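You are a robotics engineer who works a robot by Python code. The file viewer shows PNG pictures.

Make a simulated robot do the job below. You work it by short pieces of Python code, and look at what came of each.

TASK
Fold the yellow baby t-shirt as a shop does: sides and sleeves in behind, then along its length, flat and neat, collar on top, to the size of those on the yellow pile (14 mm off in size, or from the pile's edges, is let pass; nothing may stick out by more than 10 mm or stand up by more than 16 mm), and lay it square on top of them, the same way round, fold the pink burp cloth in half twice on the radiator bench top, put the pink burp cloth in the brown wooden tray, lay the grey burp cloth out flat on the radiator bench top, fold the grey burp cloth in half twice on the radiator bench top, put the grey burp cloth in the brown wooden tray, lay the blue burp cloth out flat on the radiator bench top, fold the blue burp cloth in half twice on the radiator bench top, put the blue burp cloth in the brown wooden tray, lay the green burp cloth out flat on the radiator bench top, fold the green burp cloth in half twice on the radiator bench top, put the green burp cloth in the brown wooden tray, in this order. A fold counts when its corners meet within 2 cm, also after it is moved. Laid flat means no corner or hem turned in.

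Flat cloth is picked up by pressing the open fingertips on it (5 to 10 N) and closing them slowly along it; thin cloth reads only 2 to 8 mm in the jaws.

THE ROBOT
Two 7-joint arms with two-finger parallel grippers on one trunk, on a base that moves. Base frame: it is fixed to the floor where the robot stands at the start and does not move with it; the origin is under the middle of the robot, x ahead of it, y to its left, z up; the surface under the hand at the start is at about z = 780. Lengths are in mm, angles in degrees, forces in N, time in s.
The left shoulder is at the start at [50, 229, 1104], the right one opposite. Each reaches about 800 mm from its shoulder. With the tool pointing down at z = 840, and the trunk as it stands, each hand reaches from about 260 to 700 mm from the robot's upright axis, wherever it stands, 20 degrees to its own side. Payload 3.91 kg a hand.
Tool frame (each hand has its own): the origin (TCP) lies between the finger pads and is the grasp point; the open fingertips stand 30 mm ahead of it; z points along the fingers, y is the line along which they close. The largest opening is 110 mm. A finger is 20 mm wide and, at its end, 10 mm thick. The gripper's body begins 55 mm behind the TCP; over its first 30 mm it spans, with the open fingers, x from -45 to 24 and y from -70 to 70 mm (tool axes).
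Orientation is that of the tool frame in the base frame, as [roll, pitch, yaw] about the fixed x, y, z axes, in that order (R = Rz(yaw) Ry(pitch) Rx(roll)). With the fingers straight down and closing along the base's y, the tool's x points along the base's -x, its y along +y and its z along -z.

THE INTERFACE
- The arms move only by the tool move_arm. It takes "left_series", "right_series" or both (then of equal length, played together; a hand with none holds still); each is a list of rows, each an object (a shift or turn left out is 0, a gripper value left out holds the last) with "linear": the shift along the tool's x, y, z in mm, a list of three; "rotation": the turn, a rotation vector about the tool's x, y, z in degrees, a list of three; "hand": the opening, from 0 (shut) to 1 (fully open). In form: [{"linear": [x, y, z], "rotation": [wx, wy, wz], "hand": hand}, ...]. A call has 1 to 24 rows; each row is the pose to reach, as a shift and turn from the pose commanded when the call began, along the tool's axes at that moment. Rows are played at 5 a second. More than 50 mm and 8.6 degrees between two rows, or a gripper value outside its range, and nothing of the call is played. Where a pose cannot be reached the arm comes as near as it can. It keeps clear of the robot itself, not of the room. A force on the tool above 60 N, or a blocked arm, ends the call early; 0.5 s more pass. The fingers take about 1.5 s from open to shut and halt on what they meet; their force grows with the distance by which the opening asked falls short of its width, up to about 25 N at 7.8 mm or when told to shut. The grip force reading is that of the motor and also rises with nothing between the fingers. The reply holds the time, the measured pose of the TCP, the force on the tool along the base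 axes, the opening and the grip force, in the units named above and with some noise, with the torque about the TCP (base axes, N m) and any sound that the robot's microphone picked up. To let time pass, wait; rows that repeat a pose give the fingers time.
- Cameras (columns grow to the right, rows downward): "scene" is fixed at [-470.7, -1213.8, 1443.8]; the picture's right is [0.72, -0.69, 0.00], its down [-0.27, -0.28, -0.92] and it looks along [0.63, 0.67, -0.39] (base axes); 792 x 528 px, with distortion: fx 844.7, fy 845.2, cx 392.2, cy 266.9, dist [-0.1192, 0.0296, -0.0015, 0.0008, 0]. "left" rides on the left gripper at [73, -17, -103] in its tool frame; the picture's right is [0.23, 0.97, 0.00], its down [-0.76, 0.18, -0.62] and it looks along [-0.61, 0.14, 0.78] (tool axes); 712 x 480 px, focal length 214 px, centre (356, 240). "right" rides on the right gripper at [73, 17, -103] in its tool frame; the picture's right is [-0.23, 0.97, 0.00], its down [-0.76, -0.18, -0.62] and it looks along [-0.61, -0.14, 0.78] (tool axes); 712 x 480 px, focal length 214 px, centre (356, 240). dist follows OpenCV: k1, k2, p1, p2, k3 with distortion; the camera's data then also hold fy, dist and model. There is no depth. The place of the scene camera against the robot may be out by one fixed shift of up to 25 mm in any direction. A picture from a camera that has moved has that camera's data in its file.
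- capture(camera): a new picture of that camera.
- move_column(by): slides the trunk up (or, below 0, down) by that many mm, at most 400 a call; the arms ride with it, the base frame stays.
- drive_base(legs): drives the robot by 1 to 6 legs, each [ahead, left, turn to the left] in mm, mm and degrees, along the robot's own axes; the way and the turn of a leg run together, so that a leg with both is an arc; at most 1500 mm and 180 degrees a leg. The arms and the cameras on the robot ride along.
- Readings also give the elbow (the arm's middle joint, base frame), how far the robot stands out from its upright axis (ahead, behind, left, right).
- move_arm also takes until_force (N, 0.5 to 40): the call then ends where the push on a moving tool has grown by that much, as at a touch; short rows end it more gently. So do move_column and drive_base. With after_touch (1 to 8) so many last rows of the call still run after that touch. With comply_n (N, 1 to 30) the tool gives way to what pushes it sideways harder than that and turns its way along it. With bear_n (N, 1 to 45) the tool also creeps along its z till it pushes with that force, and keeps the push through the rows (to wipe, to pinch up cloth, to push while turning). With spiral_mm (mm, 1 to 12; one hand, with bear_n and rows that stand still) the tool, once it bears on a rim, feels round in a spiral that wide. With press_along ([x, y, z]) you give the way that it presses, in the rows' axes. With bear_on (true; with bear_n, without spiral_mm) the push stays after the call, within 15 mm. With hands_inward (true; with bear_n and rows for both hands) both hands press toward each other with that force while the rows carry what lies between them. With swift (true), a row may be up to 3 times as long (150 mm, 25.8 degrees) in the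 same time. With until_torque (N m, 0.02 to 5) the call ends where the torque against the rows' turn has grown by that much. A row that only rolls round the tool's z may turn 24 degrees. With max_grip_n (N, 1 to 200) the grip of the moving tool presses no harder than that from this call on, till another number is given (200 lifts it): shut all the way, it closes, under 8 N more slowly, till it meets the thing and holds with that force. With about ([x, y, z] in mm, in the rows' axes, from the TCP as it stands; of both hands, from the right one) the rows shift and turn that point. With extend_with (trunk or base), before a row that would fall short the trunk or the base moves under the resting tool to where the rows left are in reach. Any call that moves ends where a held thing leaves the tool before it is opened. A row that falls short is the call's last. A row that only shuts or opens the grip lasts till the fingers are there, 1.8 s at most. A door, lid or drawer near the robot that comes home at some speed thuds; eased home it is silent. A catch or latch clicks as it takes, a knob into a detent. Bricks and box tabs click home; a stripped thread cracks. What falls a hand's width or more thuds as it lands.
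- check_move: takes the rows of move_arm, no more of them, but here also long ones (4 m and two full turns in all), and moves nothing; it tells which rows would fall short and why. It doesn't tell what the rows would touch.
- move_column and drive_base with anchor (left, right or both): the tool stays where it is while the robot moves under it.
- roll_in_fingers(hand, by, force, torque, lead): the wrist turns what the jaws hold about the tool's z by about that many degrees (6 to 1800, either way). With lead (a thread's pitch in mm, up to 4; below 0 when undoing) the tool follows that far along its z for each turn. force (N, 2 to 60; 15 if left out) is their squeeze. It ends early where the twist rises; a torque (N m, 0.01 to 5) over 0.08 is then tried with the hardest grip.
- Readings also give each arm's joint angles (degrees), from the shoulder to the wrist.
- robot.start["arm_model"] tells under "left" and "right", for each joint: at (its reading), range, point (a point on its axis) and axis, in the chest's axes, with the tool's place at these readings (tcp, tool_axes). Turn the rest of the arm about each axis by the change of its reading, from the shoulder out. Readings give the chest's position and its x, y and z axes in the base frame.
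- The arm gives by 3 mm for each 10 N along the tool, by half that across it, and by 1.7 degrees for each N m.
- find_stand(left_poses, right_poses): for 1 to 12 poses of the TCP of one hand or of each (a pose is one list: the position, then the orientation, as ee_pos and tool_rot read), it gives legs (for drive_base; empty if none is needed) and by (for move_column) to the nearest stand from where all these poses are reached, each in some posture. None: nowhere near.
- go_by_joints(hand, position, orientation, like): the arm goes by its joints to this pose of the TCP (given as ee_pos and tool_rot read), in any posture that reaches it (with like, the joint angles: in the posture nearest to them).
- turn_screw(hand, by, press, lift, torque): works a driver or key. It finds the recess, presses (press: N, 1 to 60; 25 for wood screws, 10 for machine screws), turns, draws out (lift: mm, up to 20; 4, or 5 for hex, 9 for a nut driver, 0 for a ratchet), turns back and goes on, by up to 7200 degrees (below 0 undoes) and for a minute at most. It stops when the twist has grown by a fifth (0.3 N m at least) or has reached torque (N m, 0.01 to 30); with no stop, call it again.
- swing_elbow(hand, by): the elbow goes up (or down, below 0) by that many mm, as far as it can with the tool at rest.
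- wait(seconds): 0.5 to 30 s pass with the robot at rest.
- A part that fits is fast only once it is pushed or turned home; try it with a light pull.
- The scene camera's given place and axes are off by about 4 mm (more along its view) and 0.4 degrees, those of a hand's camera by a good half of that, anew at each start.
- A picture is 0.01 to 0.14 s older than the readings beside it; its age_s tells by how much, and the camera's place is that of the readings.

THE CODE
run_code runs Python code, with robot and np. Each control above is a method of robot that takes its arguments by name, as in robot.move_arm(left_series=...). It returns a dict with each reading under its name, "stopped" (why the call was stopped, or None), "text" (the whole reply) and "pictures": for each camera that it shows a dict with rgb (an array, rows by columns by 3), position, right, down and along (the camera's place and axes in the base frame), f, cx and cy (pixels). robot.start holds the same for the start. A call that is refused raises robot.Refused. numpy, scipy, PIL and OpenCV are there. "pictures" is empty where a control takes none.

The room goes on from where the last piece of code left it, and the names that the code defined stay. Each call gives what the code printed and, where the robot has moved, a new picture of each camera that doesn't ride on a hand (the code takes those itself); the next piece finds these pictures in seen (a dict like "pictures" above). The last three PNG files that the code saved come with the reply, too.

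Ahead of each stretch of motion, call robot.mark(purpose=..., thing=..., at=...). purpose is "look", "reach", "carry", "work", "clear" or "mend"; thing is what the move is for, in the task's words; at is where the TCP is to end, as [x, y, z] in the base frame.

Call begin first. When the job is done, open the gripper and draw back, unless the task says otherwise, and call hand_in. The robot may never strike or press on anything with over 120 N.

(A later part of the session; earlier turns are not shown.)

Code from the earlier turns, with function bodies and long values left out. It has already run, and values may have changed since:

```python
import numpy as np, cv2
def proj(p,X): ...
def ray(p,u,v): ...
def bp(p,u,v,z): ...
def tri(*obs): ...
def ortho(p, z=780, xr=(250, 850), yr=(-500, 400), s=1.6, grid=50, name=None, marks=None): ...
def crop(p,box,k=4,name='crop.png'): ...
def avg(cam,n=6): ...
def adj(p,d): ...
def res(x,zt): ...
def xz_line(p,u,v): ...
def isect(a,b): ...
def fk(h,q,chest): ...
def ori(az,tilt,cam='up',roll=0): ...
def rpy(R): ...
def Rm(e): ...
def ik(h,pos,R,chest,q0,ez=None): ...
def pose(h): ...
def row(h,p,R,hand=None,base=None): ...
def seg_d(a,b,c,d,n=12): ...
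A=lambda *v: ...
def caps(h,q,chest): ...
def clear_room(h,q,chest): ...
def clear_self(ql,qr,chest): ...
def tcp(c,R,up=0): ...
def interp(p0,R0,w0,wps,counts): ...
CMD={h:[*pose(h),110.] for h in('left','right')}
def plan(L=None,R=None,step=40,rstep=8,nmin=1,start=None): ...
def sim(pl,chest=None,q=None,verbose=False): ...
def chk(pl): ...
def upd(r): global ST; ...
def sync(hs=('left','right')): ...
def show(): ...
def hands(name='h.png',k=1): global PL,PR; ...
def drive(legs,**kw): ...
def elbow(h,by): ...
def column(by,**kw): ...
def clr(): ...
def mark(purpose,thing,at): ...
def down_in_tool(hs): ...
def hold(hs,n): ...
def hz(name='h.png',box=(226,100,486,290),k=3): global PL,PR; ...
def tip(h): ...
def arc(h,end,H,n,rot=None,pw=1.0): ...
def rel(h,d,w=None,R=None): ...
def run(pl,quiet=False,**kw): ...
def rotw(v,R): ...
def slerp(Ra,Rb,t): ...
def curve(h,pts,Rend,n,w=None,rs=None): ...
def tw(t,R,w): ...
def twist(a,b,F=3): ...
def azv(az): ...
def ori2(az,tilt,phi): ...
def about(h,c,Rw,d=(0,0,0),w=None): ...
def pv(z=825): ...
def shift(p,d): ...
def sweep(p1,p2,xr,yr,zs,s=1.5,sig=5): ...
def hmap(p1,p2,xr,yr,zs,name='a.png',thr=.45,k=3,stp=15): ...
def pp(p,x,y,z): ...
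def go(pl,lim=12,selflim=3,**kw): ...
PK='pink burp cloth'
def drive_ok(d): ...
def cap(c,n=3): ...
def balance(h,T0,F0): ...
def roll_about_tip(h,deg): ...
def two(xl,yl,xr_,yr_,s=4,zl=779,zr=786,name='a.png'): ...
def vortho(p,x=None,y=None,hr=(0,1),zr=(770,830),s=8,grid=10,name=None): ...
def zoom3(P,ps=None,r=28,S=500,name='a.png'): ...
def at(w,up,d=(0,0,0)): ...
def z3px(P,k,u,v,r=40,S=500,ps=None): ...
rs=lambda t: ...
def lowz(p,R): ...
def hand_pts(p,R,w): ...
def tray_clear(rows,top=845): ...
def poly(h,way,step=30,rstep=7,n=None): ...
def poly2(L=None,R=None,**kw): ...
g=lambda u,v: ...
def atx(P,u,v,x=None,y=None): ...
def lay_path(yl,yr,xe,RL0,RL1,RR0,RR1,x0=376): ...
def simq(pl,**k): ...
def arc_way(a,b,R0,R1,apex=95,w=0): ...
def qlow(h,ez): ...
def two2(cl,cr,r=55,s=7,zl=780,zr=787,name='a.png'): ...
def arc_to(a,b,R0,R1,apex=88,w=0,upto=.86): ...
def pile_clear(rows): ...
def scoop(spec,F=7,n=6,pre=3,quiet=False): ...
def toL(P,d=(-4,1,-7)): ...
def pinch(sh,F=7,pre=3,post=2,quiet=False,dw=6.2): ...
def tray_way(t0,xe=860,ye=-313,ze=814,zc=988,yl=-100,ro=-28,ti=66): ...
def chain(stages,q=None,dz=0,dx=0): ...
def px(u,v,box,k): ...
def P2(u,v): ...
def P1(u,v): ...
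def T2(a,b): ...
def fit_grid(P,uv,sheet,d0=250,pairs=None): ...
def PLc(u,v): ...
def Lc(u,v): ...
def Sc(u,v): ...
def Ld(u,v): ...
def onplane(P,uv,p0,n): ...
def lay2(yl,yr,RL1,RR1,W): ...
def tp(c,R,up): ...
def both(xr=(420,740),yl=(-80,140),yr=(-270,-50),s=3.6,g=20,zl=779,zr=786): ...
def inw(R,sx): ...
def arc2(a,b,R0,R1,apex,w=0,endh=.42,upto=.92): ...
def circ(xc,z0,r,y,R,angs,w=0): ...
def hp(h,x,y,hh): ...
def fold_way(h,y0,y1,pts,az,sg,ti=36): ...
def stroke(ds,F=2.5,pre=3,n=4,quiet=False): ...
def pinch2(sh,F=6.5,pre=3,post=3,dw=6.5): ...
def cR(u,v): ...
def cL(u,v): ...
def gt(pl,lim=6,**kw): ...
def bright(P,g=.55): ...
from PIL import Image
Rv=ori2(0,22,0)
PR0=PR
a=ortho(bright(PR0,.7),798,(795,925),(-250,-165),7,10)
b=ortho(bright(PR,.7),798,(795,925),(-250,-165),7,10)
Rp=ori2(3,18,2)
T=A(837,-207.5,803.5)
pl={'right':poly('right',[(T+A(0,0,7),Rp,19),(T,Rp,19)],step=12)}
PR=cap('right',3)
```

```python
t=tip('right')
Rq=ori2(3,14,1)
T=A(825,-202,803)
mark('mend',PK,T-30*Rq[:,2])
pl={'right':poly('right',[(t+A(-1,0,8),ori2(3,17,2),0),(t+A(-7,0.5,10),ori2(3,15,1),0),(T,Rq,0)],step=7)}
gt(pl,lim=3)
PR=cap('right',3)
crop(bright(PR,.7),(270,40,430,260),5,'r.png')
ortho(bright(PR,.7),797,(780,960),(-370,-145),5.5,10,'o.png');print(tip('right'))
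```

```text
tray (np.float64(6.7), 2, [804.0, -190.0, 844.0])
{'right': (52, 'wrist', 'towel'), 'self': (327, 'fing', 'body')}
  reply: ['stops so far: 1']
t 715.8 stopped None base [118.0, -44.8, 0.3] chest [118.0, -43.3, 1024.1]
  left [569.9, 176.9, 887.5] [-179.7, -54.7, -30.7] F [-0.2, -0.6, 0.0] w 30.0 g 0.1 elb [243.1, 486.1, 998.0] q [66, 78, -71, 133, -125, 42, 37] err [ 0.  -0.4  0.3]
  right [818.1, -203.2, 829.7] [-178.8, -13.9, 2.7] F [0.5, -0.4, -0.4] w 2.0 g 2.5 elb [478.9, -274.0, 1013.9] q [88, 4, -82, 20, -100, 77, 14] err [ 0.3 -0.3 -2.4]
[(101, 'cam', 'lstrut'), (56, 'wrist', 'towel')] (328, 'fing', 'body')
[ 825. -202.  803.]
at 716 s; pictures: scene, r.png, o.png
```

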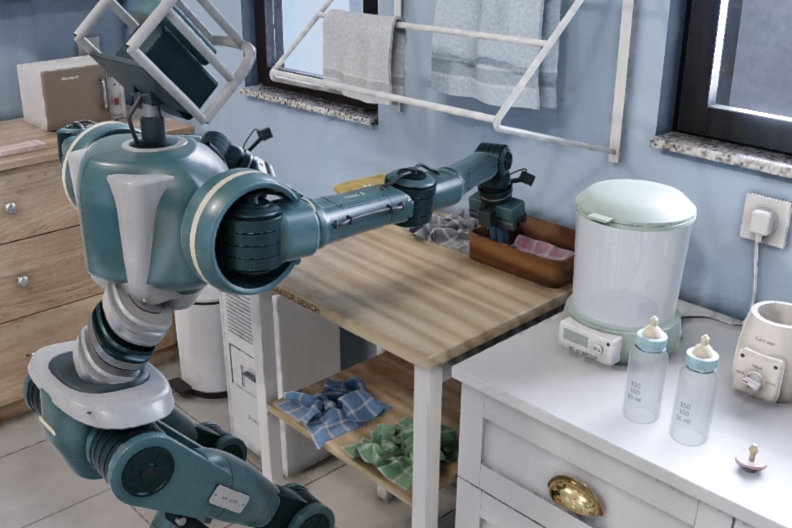

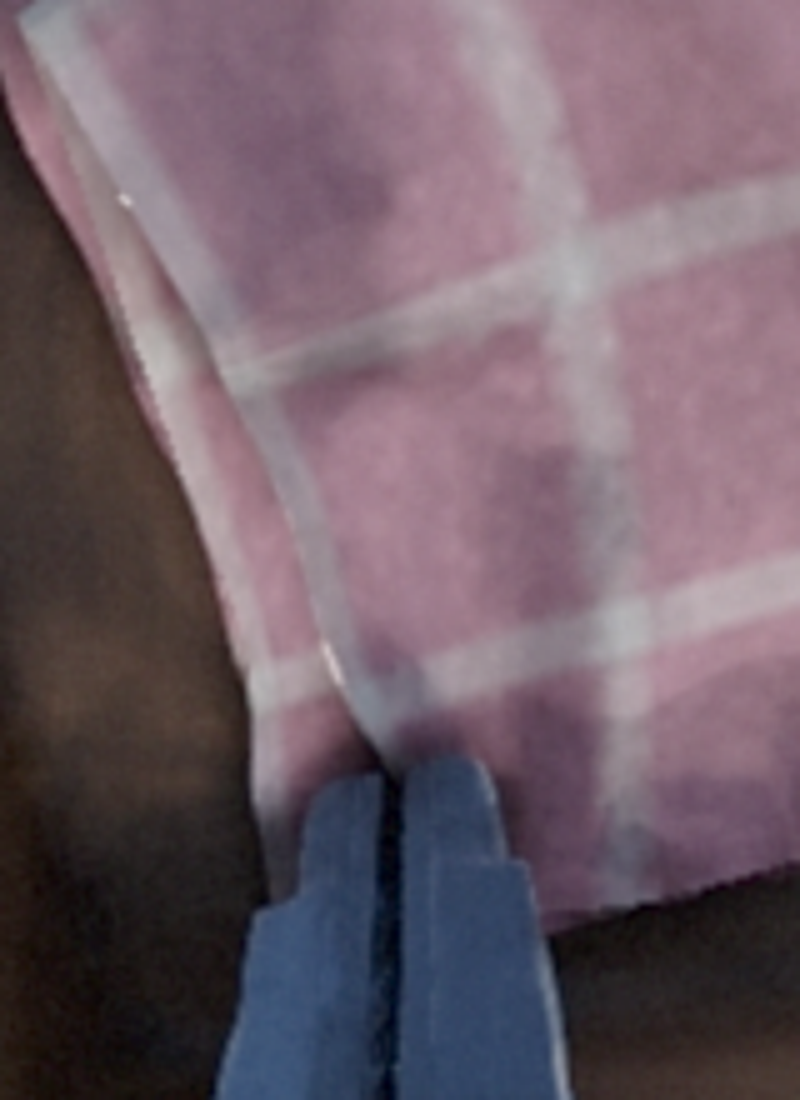

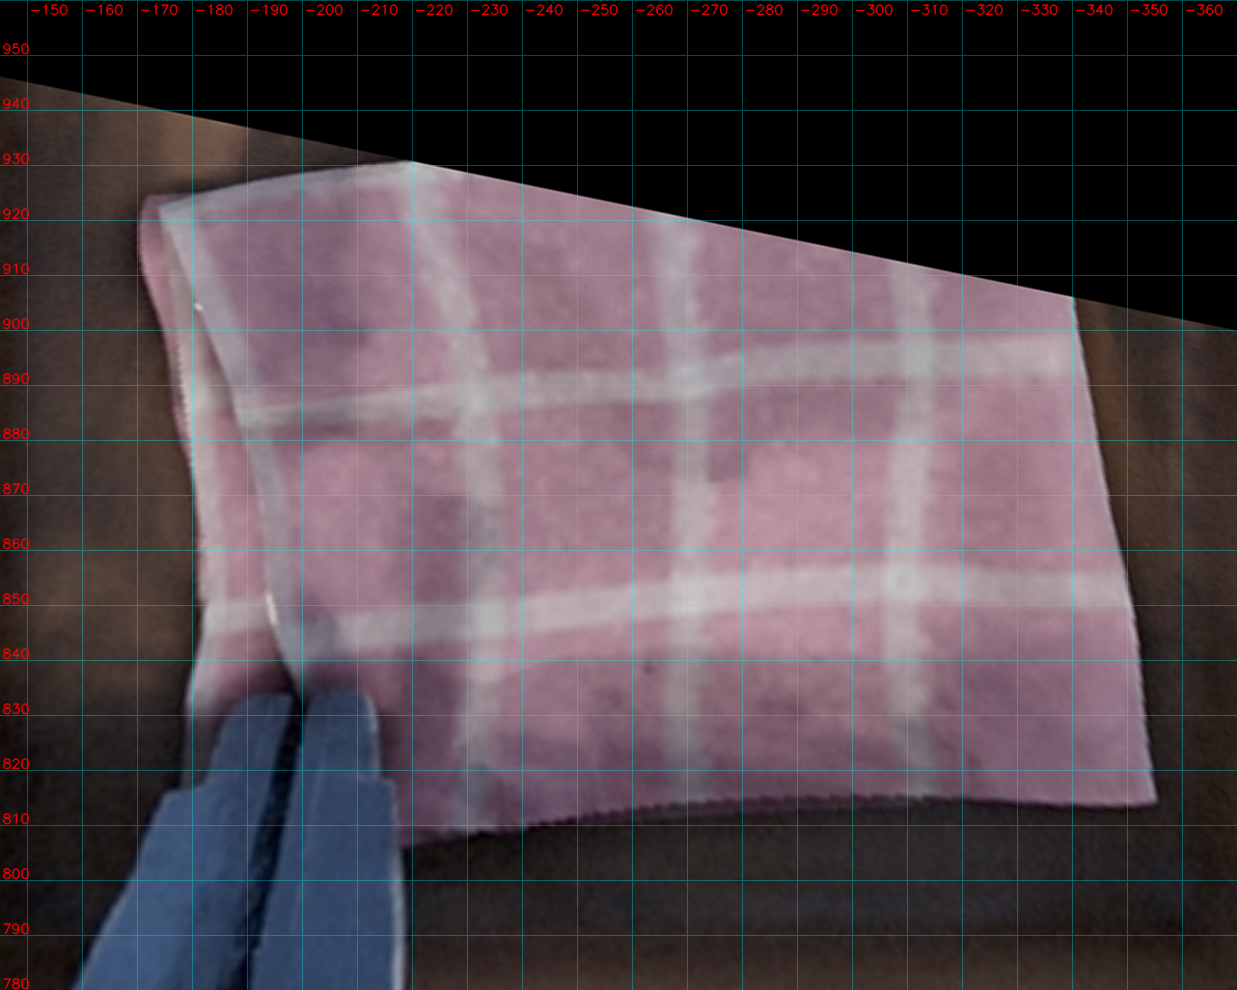

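```python
p,R,w=CMD['right'];t=tip('right')
mark('clear',PK,A(848,-205,860)-30*Rv[:,2])
run({'right':[(p+A(0,3,2),R,13)]},quiet=True)
pl={'right':poly('right',[(t+A(2,4,24),R,16),(A(850,-200,858),ori2(0,23,0),60)],step=20)}
gt(pl,lim=3)
PR=cap('right',4)
crop(bright(PR,.7),(270,40,560,300),4,'r.png')
ortho(bright(PR,.7),796,(780,960),(-370,-145),5.5,10,'o.png');
```

```text
reply: ['stops so far: 1']
tray (np.float64(12.6), 0, [808.0, -179.0, 850.0])
{'right': (23, 'wrist', 'towel'), 'self': (327, 'fing', 'body')}
  reply: ['stops so far: 1']
t 718.1 stopped None base [118.0, -44.8, 0.3] chest [118.0, -42.9, 1024.2]
  left [569.9, 177.3, 887.3] [-179.7, -54.7, -30.7] F [-0.1, -0.3, 0.1] w 30.0 g 0.1 elb [243.1, 486.1, 998.0] q [66, 78, -71, 133, -125, 42, 37] err [0.  0.  0.1]
  right [838.1, -199.6, 885.7] [-179.9, -22.9, 0.0] F [0.1, -0.5, -0.4] w 59.8 g 0.0 elb [478.1, -289.0, 1037.0] q [92, 7, -84, 28, -103, 74, 22] err [-0.2  0.4  0.1]
[(102, 'cam', 'lstrut'), (22, 'wrist', 'towel')] (336, 'fing', 'body')
at 718 s; pictures: scene, r.png, o.png
```

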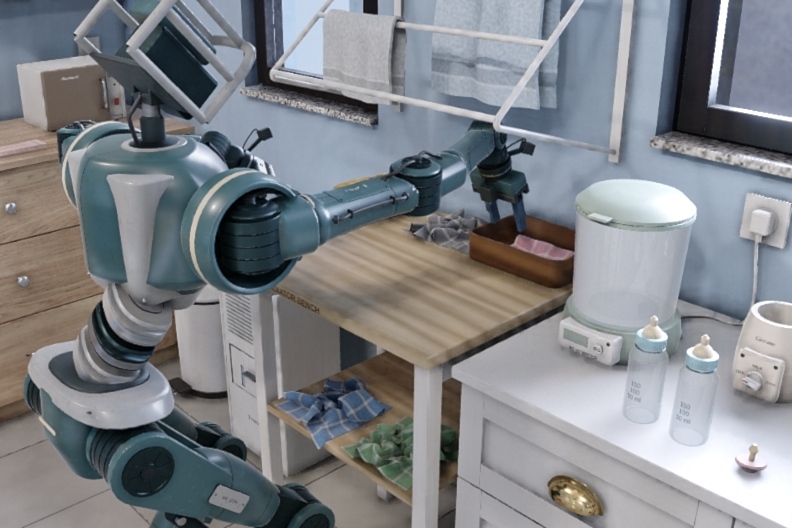

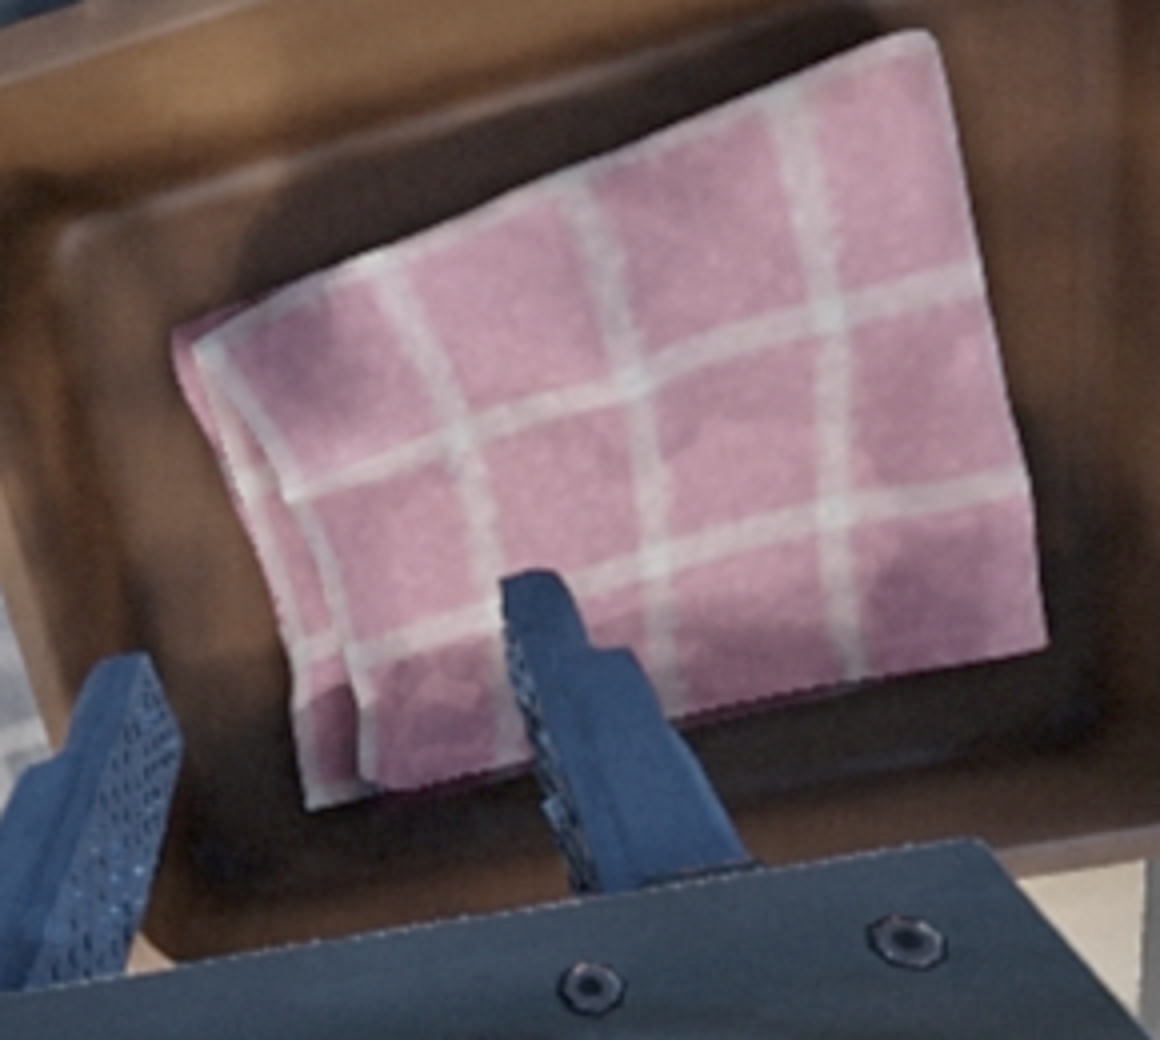

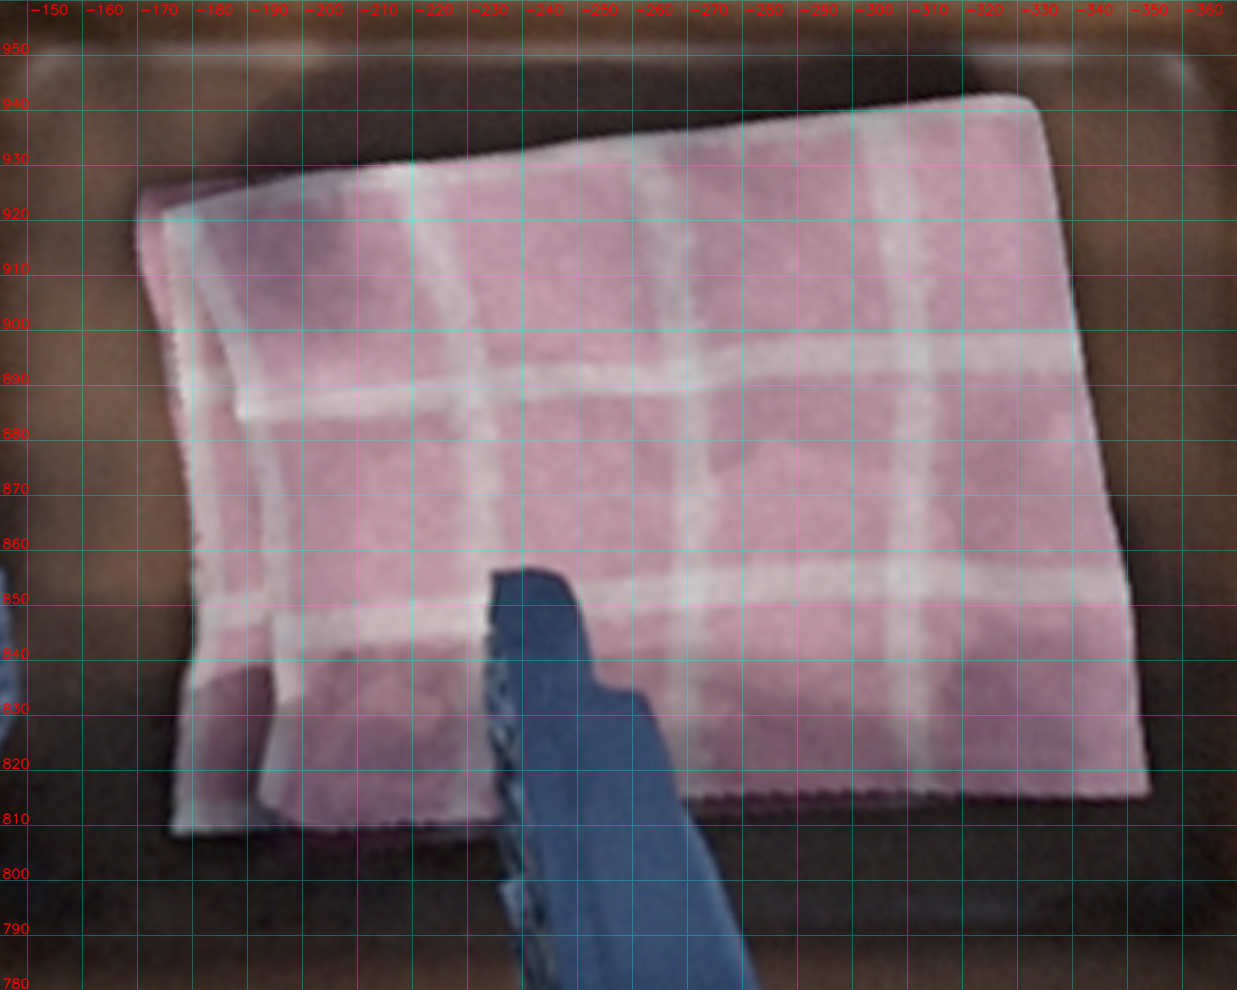

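```python
PR=cap('right',14)
PRk=PR
im=ortho(bright(PR,.55),795,(795,850),(-225,-165),18,5)
Image.fromarray(im).save('o.png')
print(PR['position'])
uv=proj(PR,A(810,-185,795));print(uv)
u,v=np.round(uv).astype(int)
crop(bright(PR,.55),(u-25,v-35,u+35,v+15),18,'r.png')
```

```text
[ 865.21676 -219.02664 1008.94268]
[354.11209547 238.93401018]
at 718 s; pictures: o.png, r.png
```

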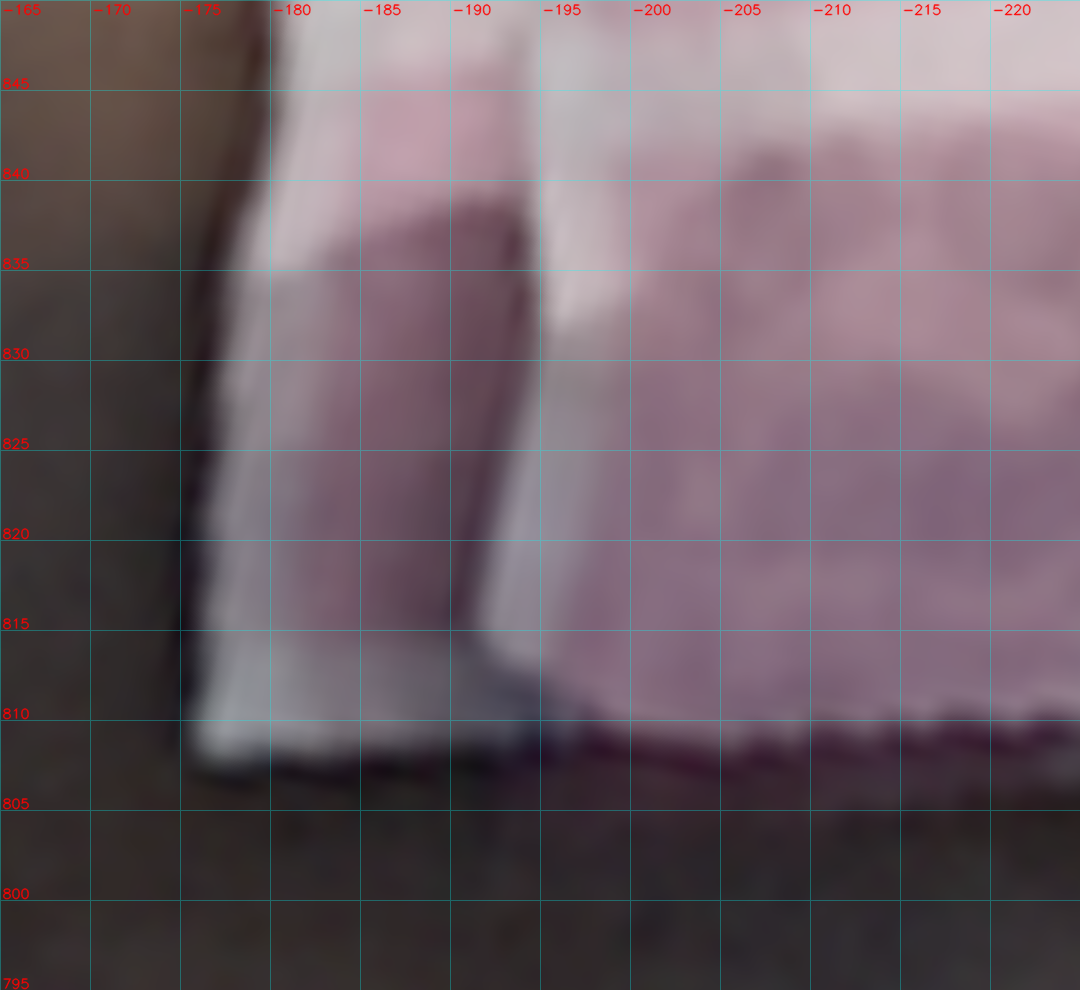

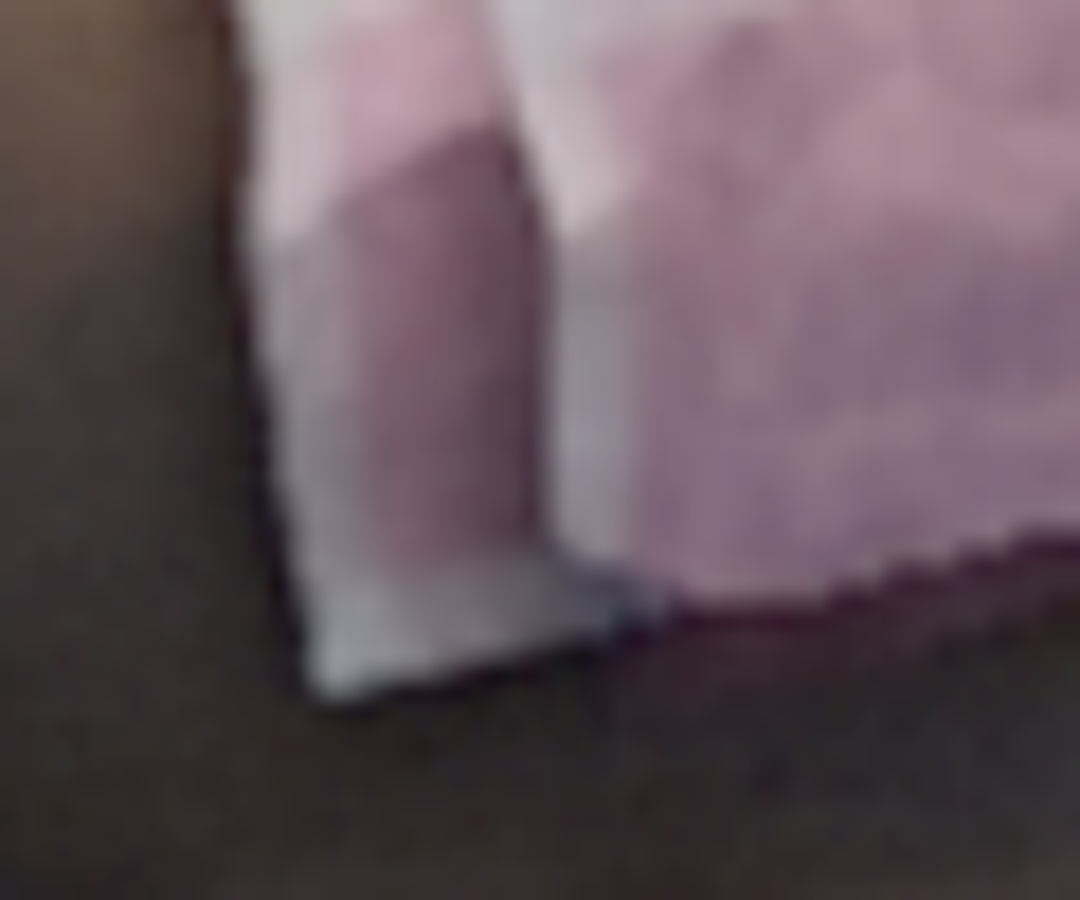

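```python
Rq=ori2(3,13,0)
T=A(823.5,-193,801)
mark('work',PK,T-30*Rq[:,2])
pl={'right':poly('right',[(A(833,-203,822),ori2(3,17,0),0),(A(827,-198,808),ori2(3,14,0),0),(T,Rq,0)],step=12)}
print(len(pl['right']))
gt(pl,lim=3)
stroke({'right':A(0,1.5,0)},F=4,pre=4,n=1)
t=tip('right')
mark('clear',PK,A(848,-170,865)-30*Rv[:,2])
pl={'right':poly('right',[(t+A(2,0,22),Rq,0),(A(845,-185,858),ori2(0,23,0),40)],step=20)}
gt(pl,lim=2)
PR=cap('right',10)
Image.fromarray(ortho(bright(PR,.55),795,(795,850),(-225,-165),18,5)).save('o.png');print(PR['position'])
crop(bright(PR,.7),(270,40,560,300),4,'r.png')
```

```text
8
tray (np.float64(5.4), 7, [802.0, -179.0, 847.0])
{'right': (24, 'wrist', 'towel'), 'self': (318, 'fing', 'body')}
  reply: ['stops so far: 1']
t 720.2 stopped None base [118.0, -44.9, 0.3] chest [118.0, -42.7, 1024.2]
  left [569.9, 177.4, 887.3] [-179.7, -54.7, -30.7] F [-0.2, -0.3, -0.2] w 30.0 g 0.1 elb [243.1, 486.1, 998.0] q [66, 78, -71, 133, -125, 42, 37] err [0.  0.1 0.1]
  right [816.2, -191.8, 830.2] [-179.7, -12.8, 3.0] F [0.4, -0.3, -0.5] w 0.0 g 17.8 elb [478.1, -244.0, 1017.9] q [88, -1, -82, 12, -100, 77, 10] err [-0.6  1.6 -0. ]
[(102, 'cam', 'lstrut'), (54, 'wrist', 'towel')] (318, 'fing', 'body')
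  reply: ['stops so far: 1']
t 721.5 stopped None base [118.0, -44.8, 0.3] chest [117.5, -42.9, 1024.3]
  left [569.5, 177.3, 887.6] [-179.7, -54.7, -30.7] F [-0.4, -0.5, -0.2] w 30.0 g 0.0 elb [243.1, 486.1, 998.0] q [66, 78, -71, 133, -125, 42, 37] err [-0.4  0.   0.4]
  right [816.3, -191.7, 824.3] [-179.9, -12.9, 3.0] F [0.6, -1.6, 4.2] w 0.0 g 17.6 elb [477.2, -241.1, 1014.8] q [88, -2, -83, 11, -100, 77, 10] err [0. 0. 0.]
[(102, 'cam', 'lstrut'), (60, 'wrist', 'towel')] (317, 'fing', 'body')
right contact z 793.3
tray (np.float64(9.2), 0, [806.0, -179.0, 845.0])
{'right': (26, 'wrist', 'towel'), 'self': (312, 'body', 'elbow')}
  reply: ['stops so far: 1']
t 722.9 stopped None base [118.0, -44.8, 0.3] chest [117.7, -42.7, 1024.9]
  left [569.9, 177.3, 887.2] [-179.7, -54.7, -30.7] F [-0.2, -0.6, -0.3] w 30.0 g 0.0 elb [243.1, 486.1, 998.0] q [66, 78, -71, 133, -126, 42, 37] err [0. 0. 0.]
  right [833.2, -184.3, 882.9] [180.0, -23.0, -0.3] F [0.2, -0.4, -0.3] w 39.8 g 0.0 elb [477.9, -290.2, 1034.8] q [91, 7, -83, 32, -105, 74, 26] err [0. 0. 0.]
[(101, 'cam', 'lstrut'), (28, 'wrist', 'towel')] (320, 'fing', 'body')
[ 859.8036  -203.82384 1006.14324]
at 723 s; pictures: scene, o.png, r.png
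```

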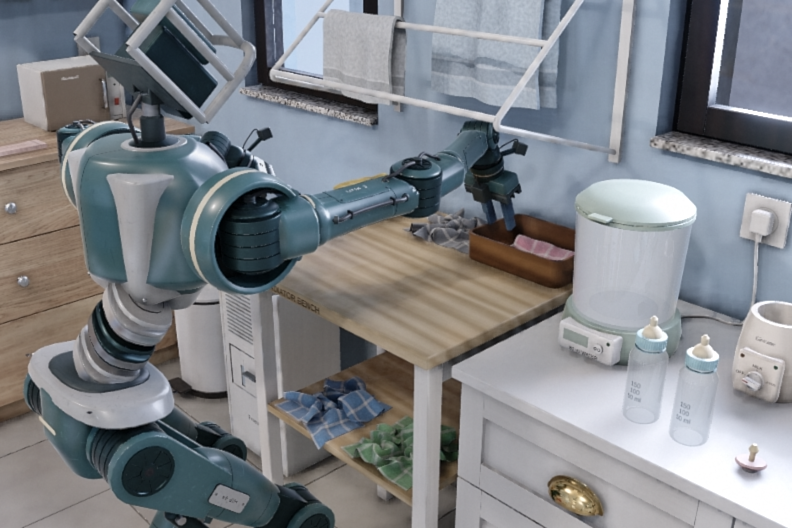

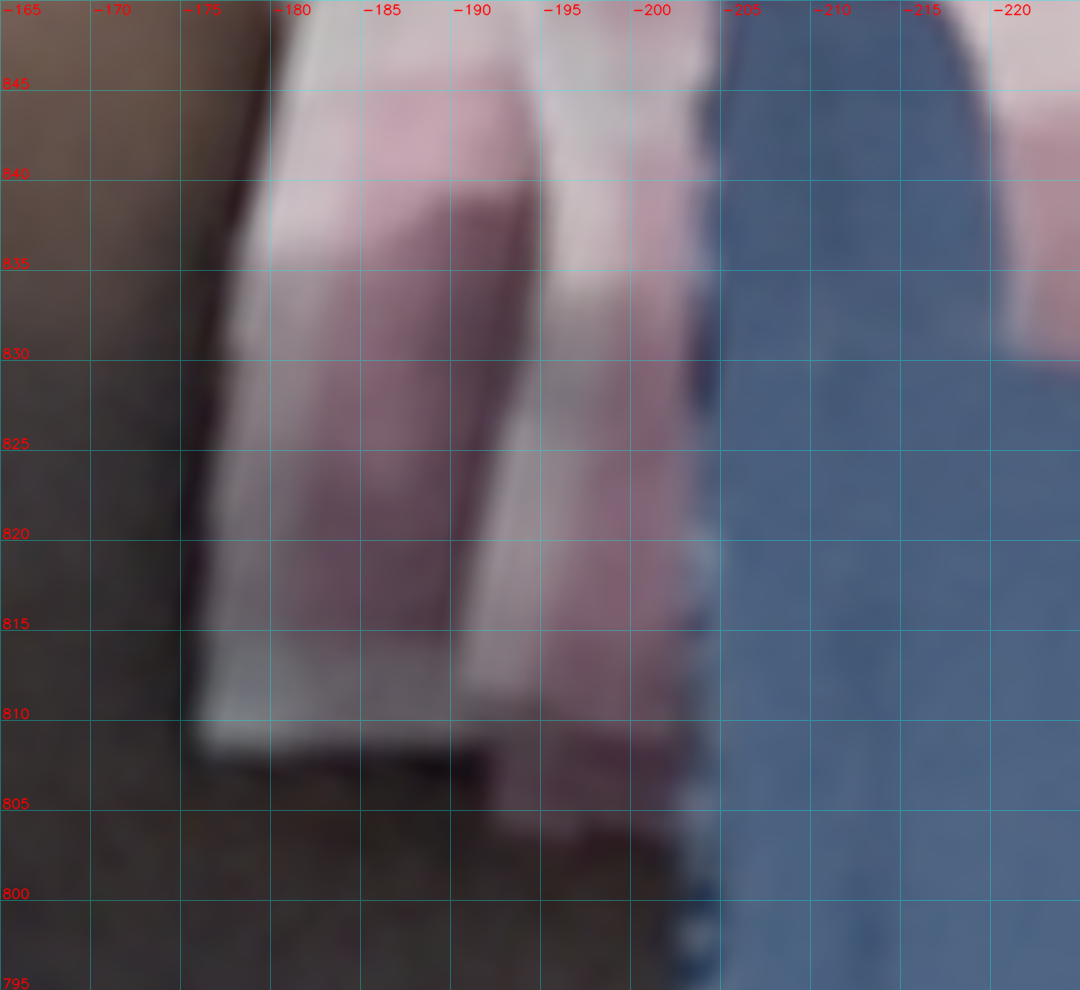

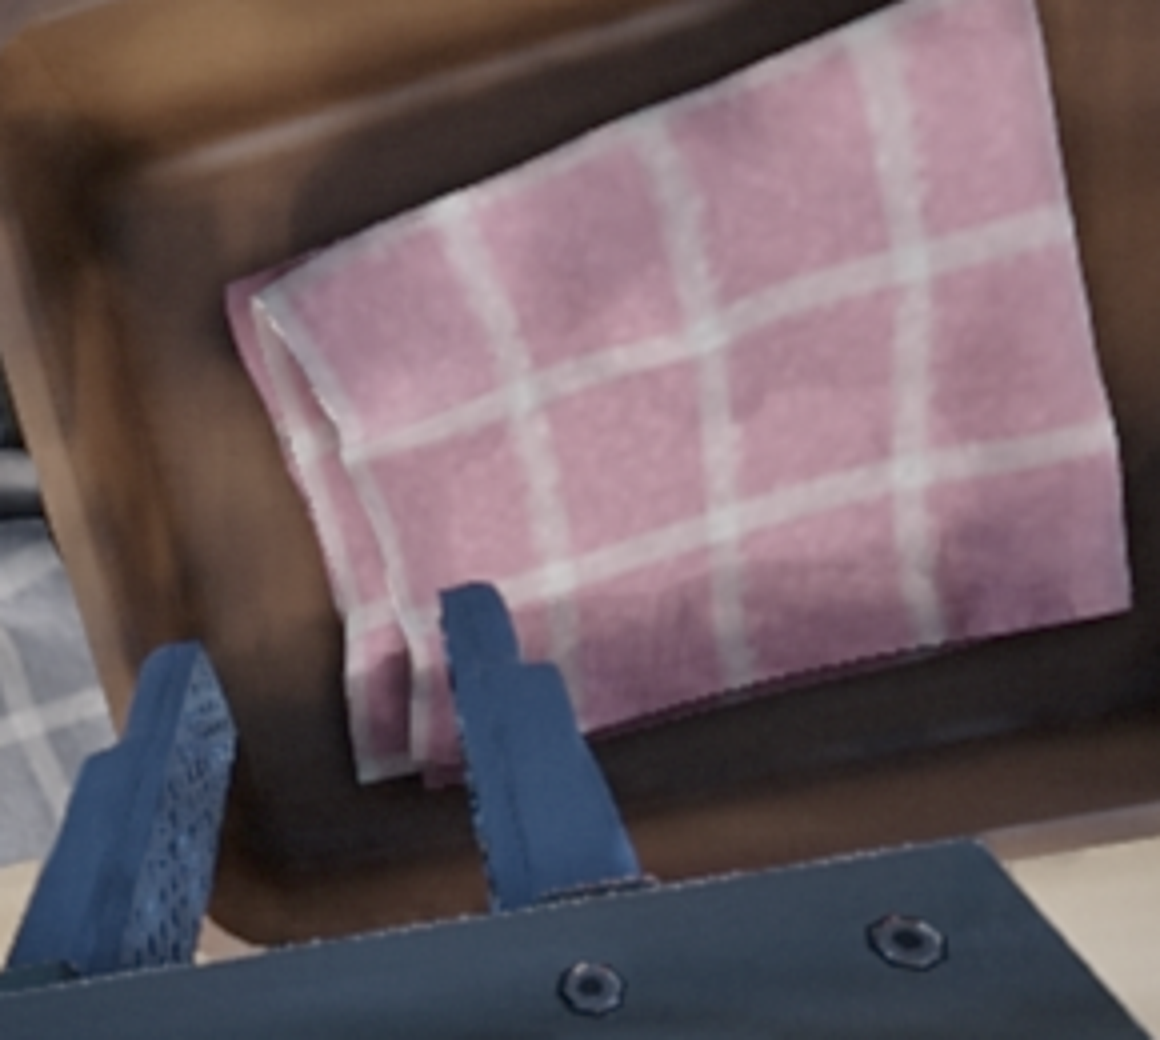

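```python
PL=cap('left',6)
PGr=PR;PGl=PL
Image.fromarray(bright(PL,.7)['rgb']).resize((1424,960),Image.BICUBIC).save('l.png')
ortho(bright(PR,.7),795,(760,975),(-150,110),5,20,'o.png')
ortho(bright(PL,.7),787,(760,975),(-150,110),5,20,'o2.png');print(PL['position'])
```

```text
[ 540.63175  214.021   1005.7435 ]
at 723 s; pictures: l.png, o.png, o2.png
```

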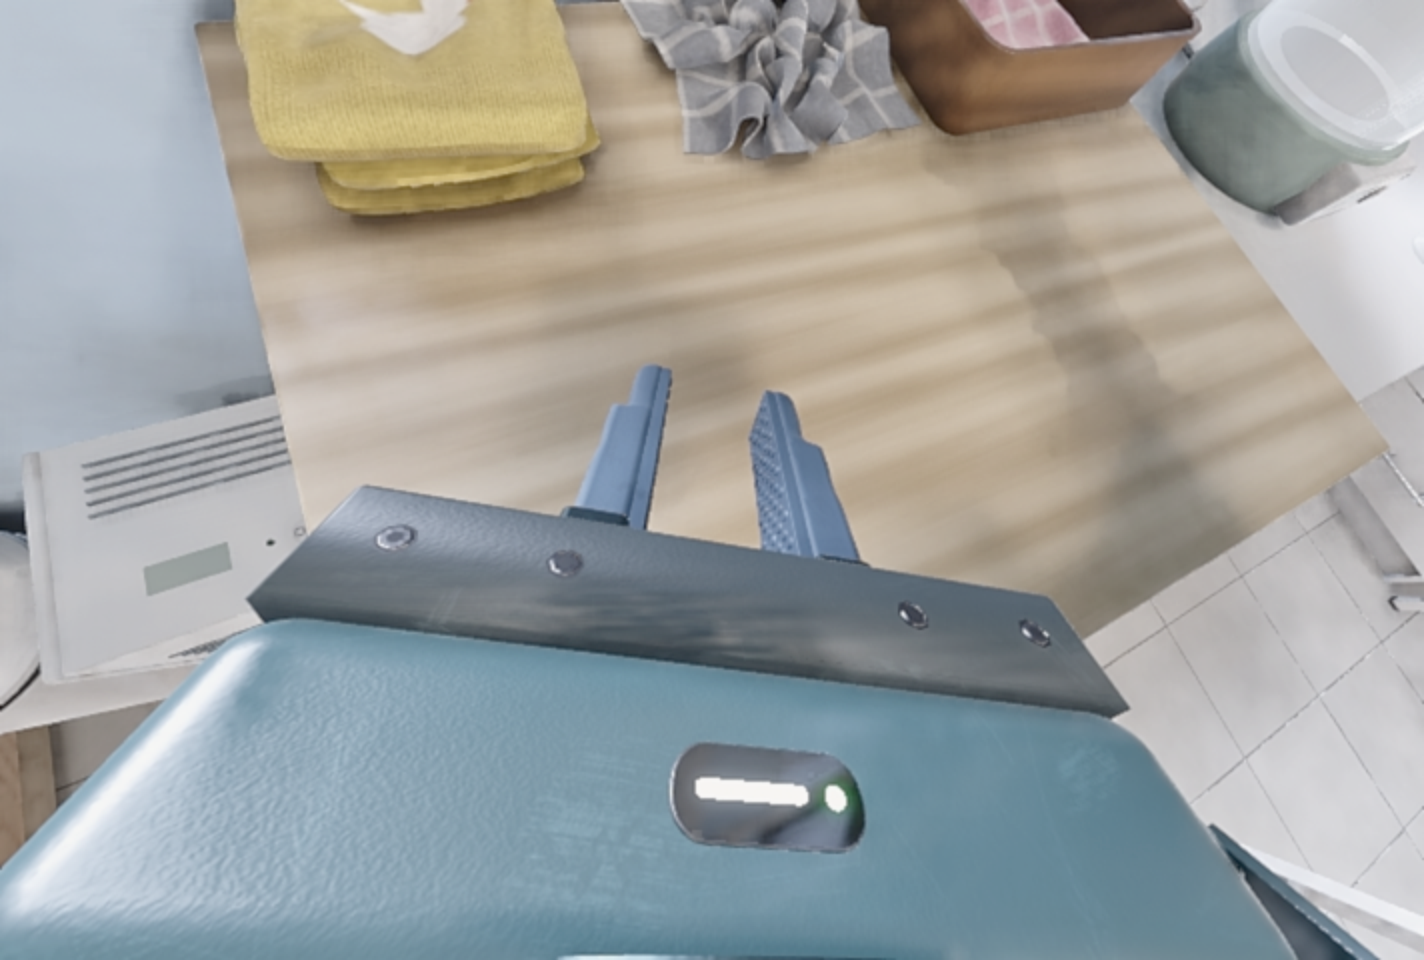

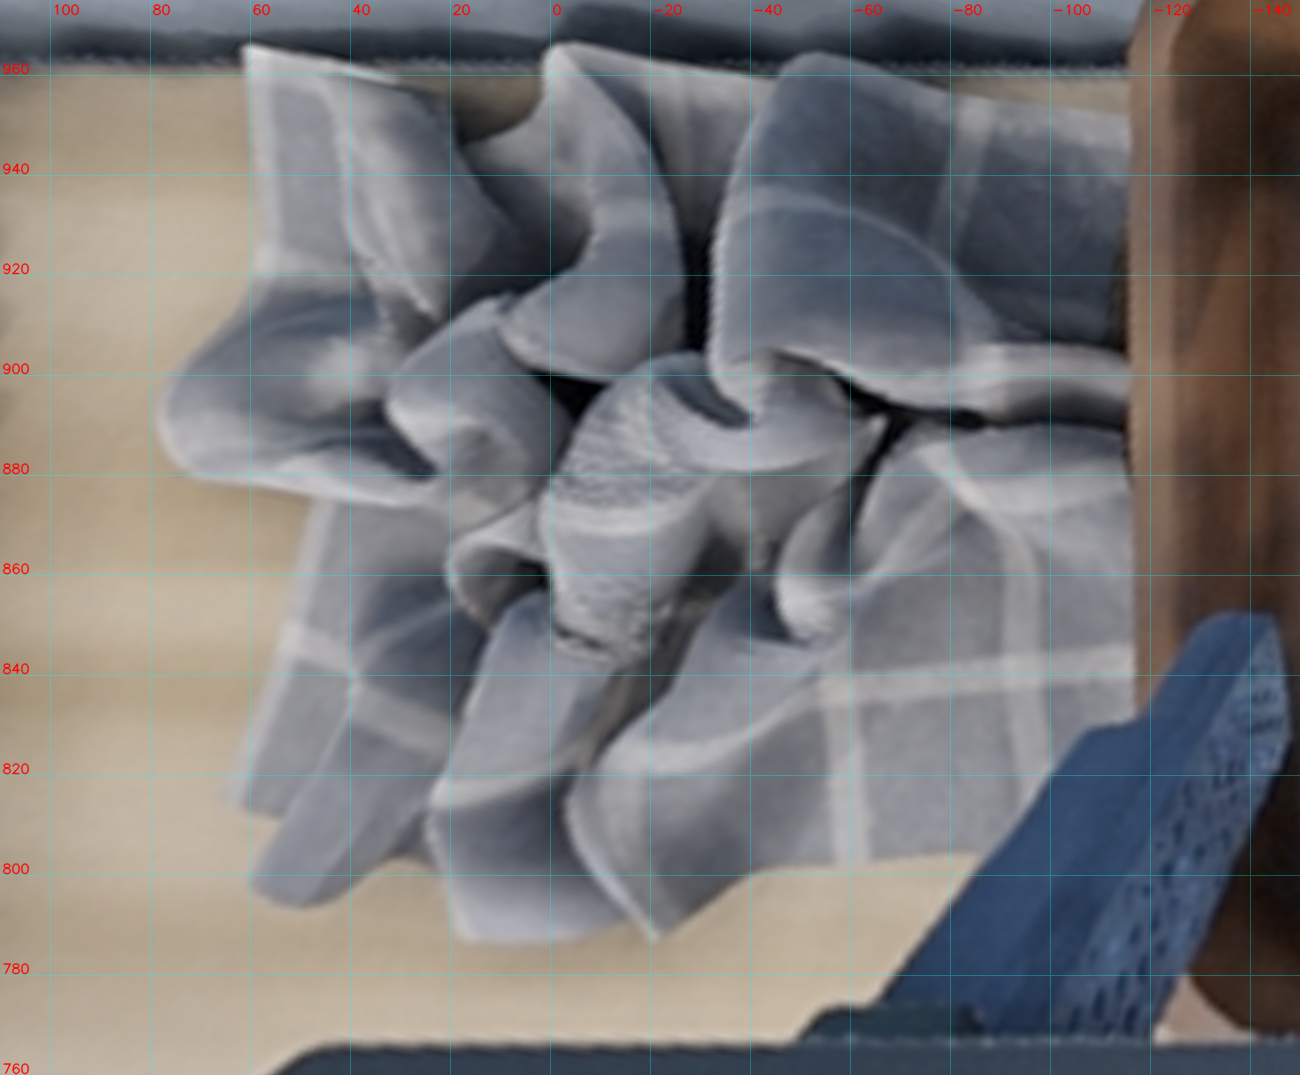

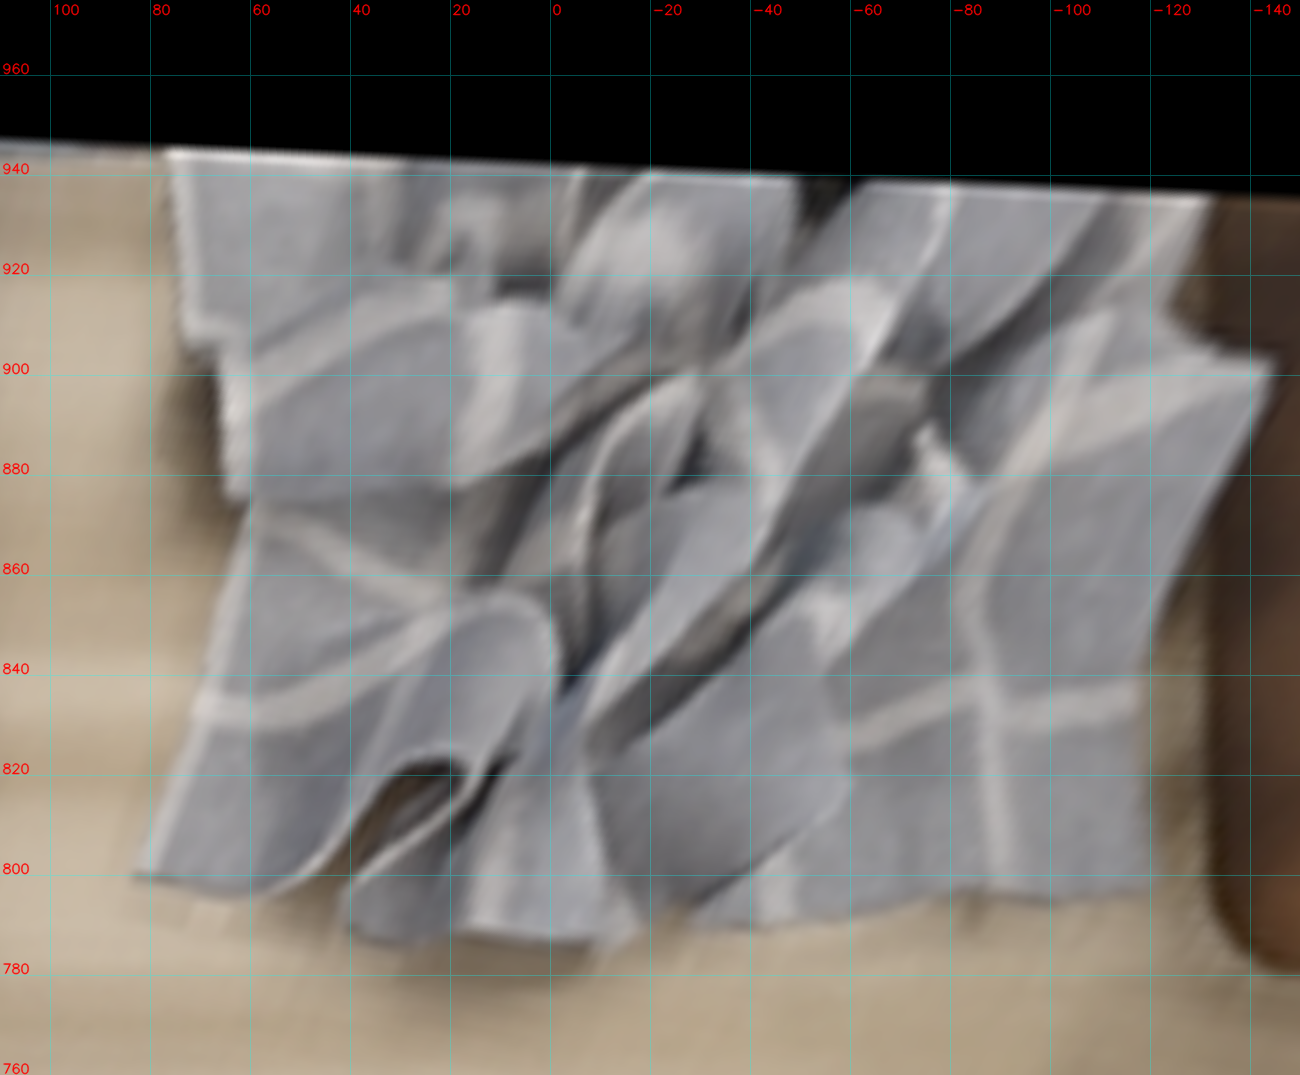

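```python
GK='grey burp cloth'
for az in (-15,-5,0,5,10):
  for tl in (25,35,45):
    R=ori2(az,tl,-2.5);p=tcp((812,64),R,-3)
    print('L',az,tl,pile_clear([(p,R,30)]))
for az in (-10,0,10,20):
  for tl in (25,35,45):
    R=ori2(az,tl,2.5);p=tcp((810,-106),R,5)
    print('R',az,tl,tray_clear([(p,R,30)]))
```

```text
L -15 25 0.0
L -15 35 0.0
L -15 45 0.0
L -5 25 0.0
L -5 35 0.0
L -5 45 0.6
L 0 25 1.7
L 0 35 1.5
L 0 45 3.5
L 5 25 4.1
L 5 35 5.4
L 5 45 8.6
L 10 25 8.6
L 10 35 9.5
L 10 45 13.5
R -10 25 (np.float64(0.0), 0, [798.0, -137.0, 842.0])
R -10 35 (np.float64(0.0), 0, [785.0, -135.0, 844.0])
R -10 45 (np.float64(0.0), 0, [786.0, -133.0, 829.0])
R 0 25 (np.float64(0.0), 0, [785.0, -138.0, 834.0])
R 0 35 (np.float64(0.0), 0, [790.0, -139.0, 844.0])
R 0 45 (np.float64(0.0), 0, [787.0, -138.0, 833.0])
R 10 25 (np.float64(0.0), 0, [787.0, -144.0, 843.0])
R 10 35 (np.float64(0.0), 0, [796.0, -142.0, 844.0])
R 10 45 (np.float64(0.0), 0, [786.0, -144.0, 840.0])
R 20 25 (np.float64(0.0), 0, [788.0, -132.0, 843.0])
R 20 35 (np.float64(0.0), 0, [785.0, -151.0, 837.0])
R 20 45 (np.float64(0.0), 0, [785.0, -134.0, 844.0])
at 723 s; pictures: none, as the robot has not moved
```

```python
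RL=ori2(12,42,-2.5);RRh=ori2(-12,42,2.5)
cL=A(821,67.5,0)[:2]
TL=tp(cL,RL,24)
print(pile_clear([(tcp(cL,RL,-4),RL,24)]))
mark('reach',GK,tcp(cL,RL,-3))
pl=poly2(L=[(A(720,110,860),ori2(-2,48,0),26),(TL,RL,24)],R=[(A(830,-178,878),ori2(-4,34,1),36),(A(790,-150,885),RRh,28)],step=32)
print(pile_clear(pl['left']))
gt(pl,lim=5)
PL=cap('left',4);PR=cap('right',4)
a=ortho(bright(PL,.8),779,(770,890),(0,110),6,10);b=ortho(bright(PR,.8),786,(770,890),(-160,-50),6,10)
Image.fromarray(np.hstack([a,b])).save('o.png')
Image.fromarray(np.hstack([PL['rgb'],PR['rgb']])).save('h.png')
```

```text
8.0
22.9
tray (np.float64(16.9), 0, [835.0, -154.0, 858.0])
{'left': (68, 'cam', 'towel2'), 'right': (34, 'fore', 'bar'), 'self': (54, 'wrist', 'body')}
  reply: ['stops so far: 1']
t 726.1 stopped None base [118.0, -44.8, 0.3] chest [117.9, -43.0, 1023.3]
  left [806.5, 60.4, 832.2] [176.6, -41.9, 14.2] F [-0.2, -0.3, 0.0] w 24.0 g 0.0 elb [464.0, 246.9, 952.1] q [75, 15, -73, 65, -144, 72, 64] err [0. 0. 0.]
  right [770.2, -147.7, 907.7] [-176.5, -42.1, -13.9] F [0.1, -0.7, 0.4] w 29.8 g 0.1 elb [462.9, -368.1, 1043.0] q [94, 22, -91, 79, -126, 74, 75] err [ 0.  -0.9  0.4]
[(73, 'wrist', 'towel2'), (35, 'fore', 'bar')] (51, 'wrist', 'body')
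at 726 s; pictures: scene, o.png, h.png
```

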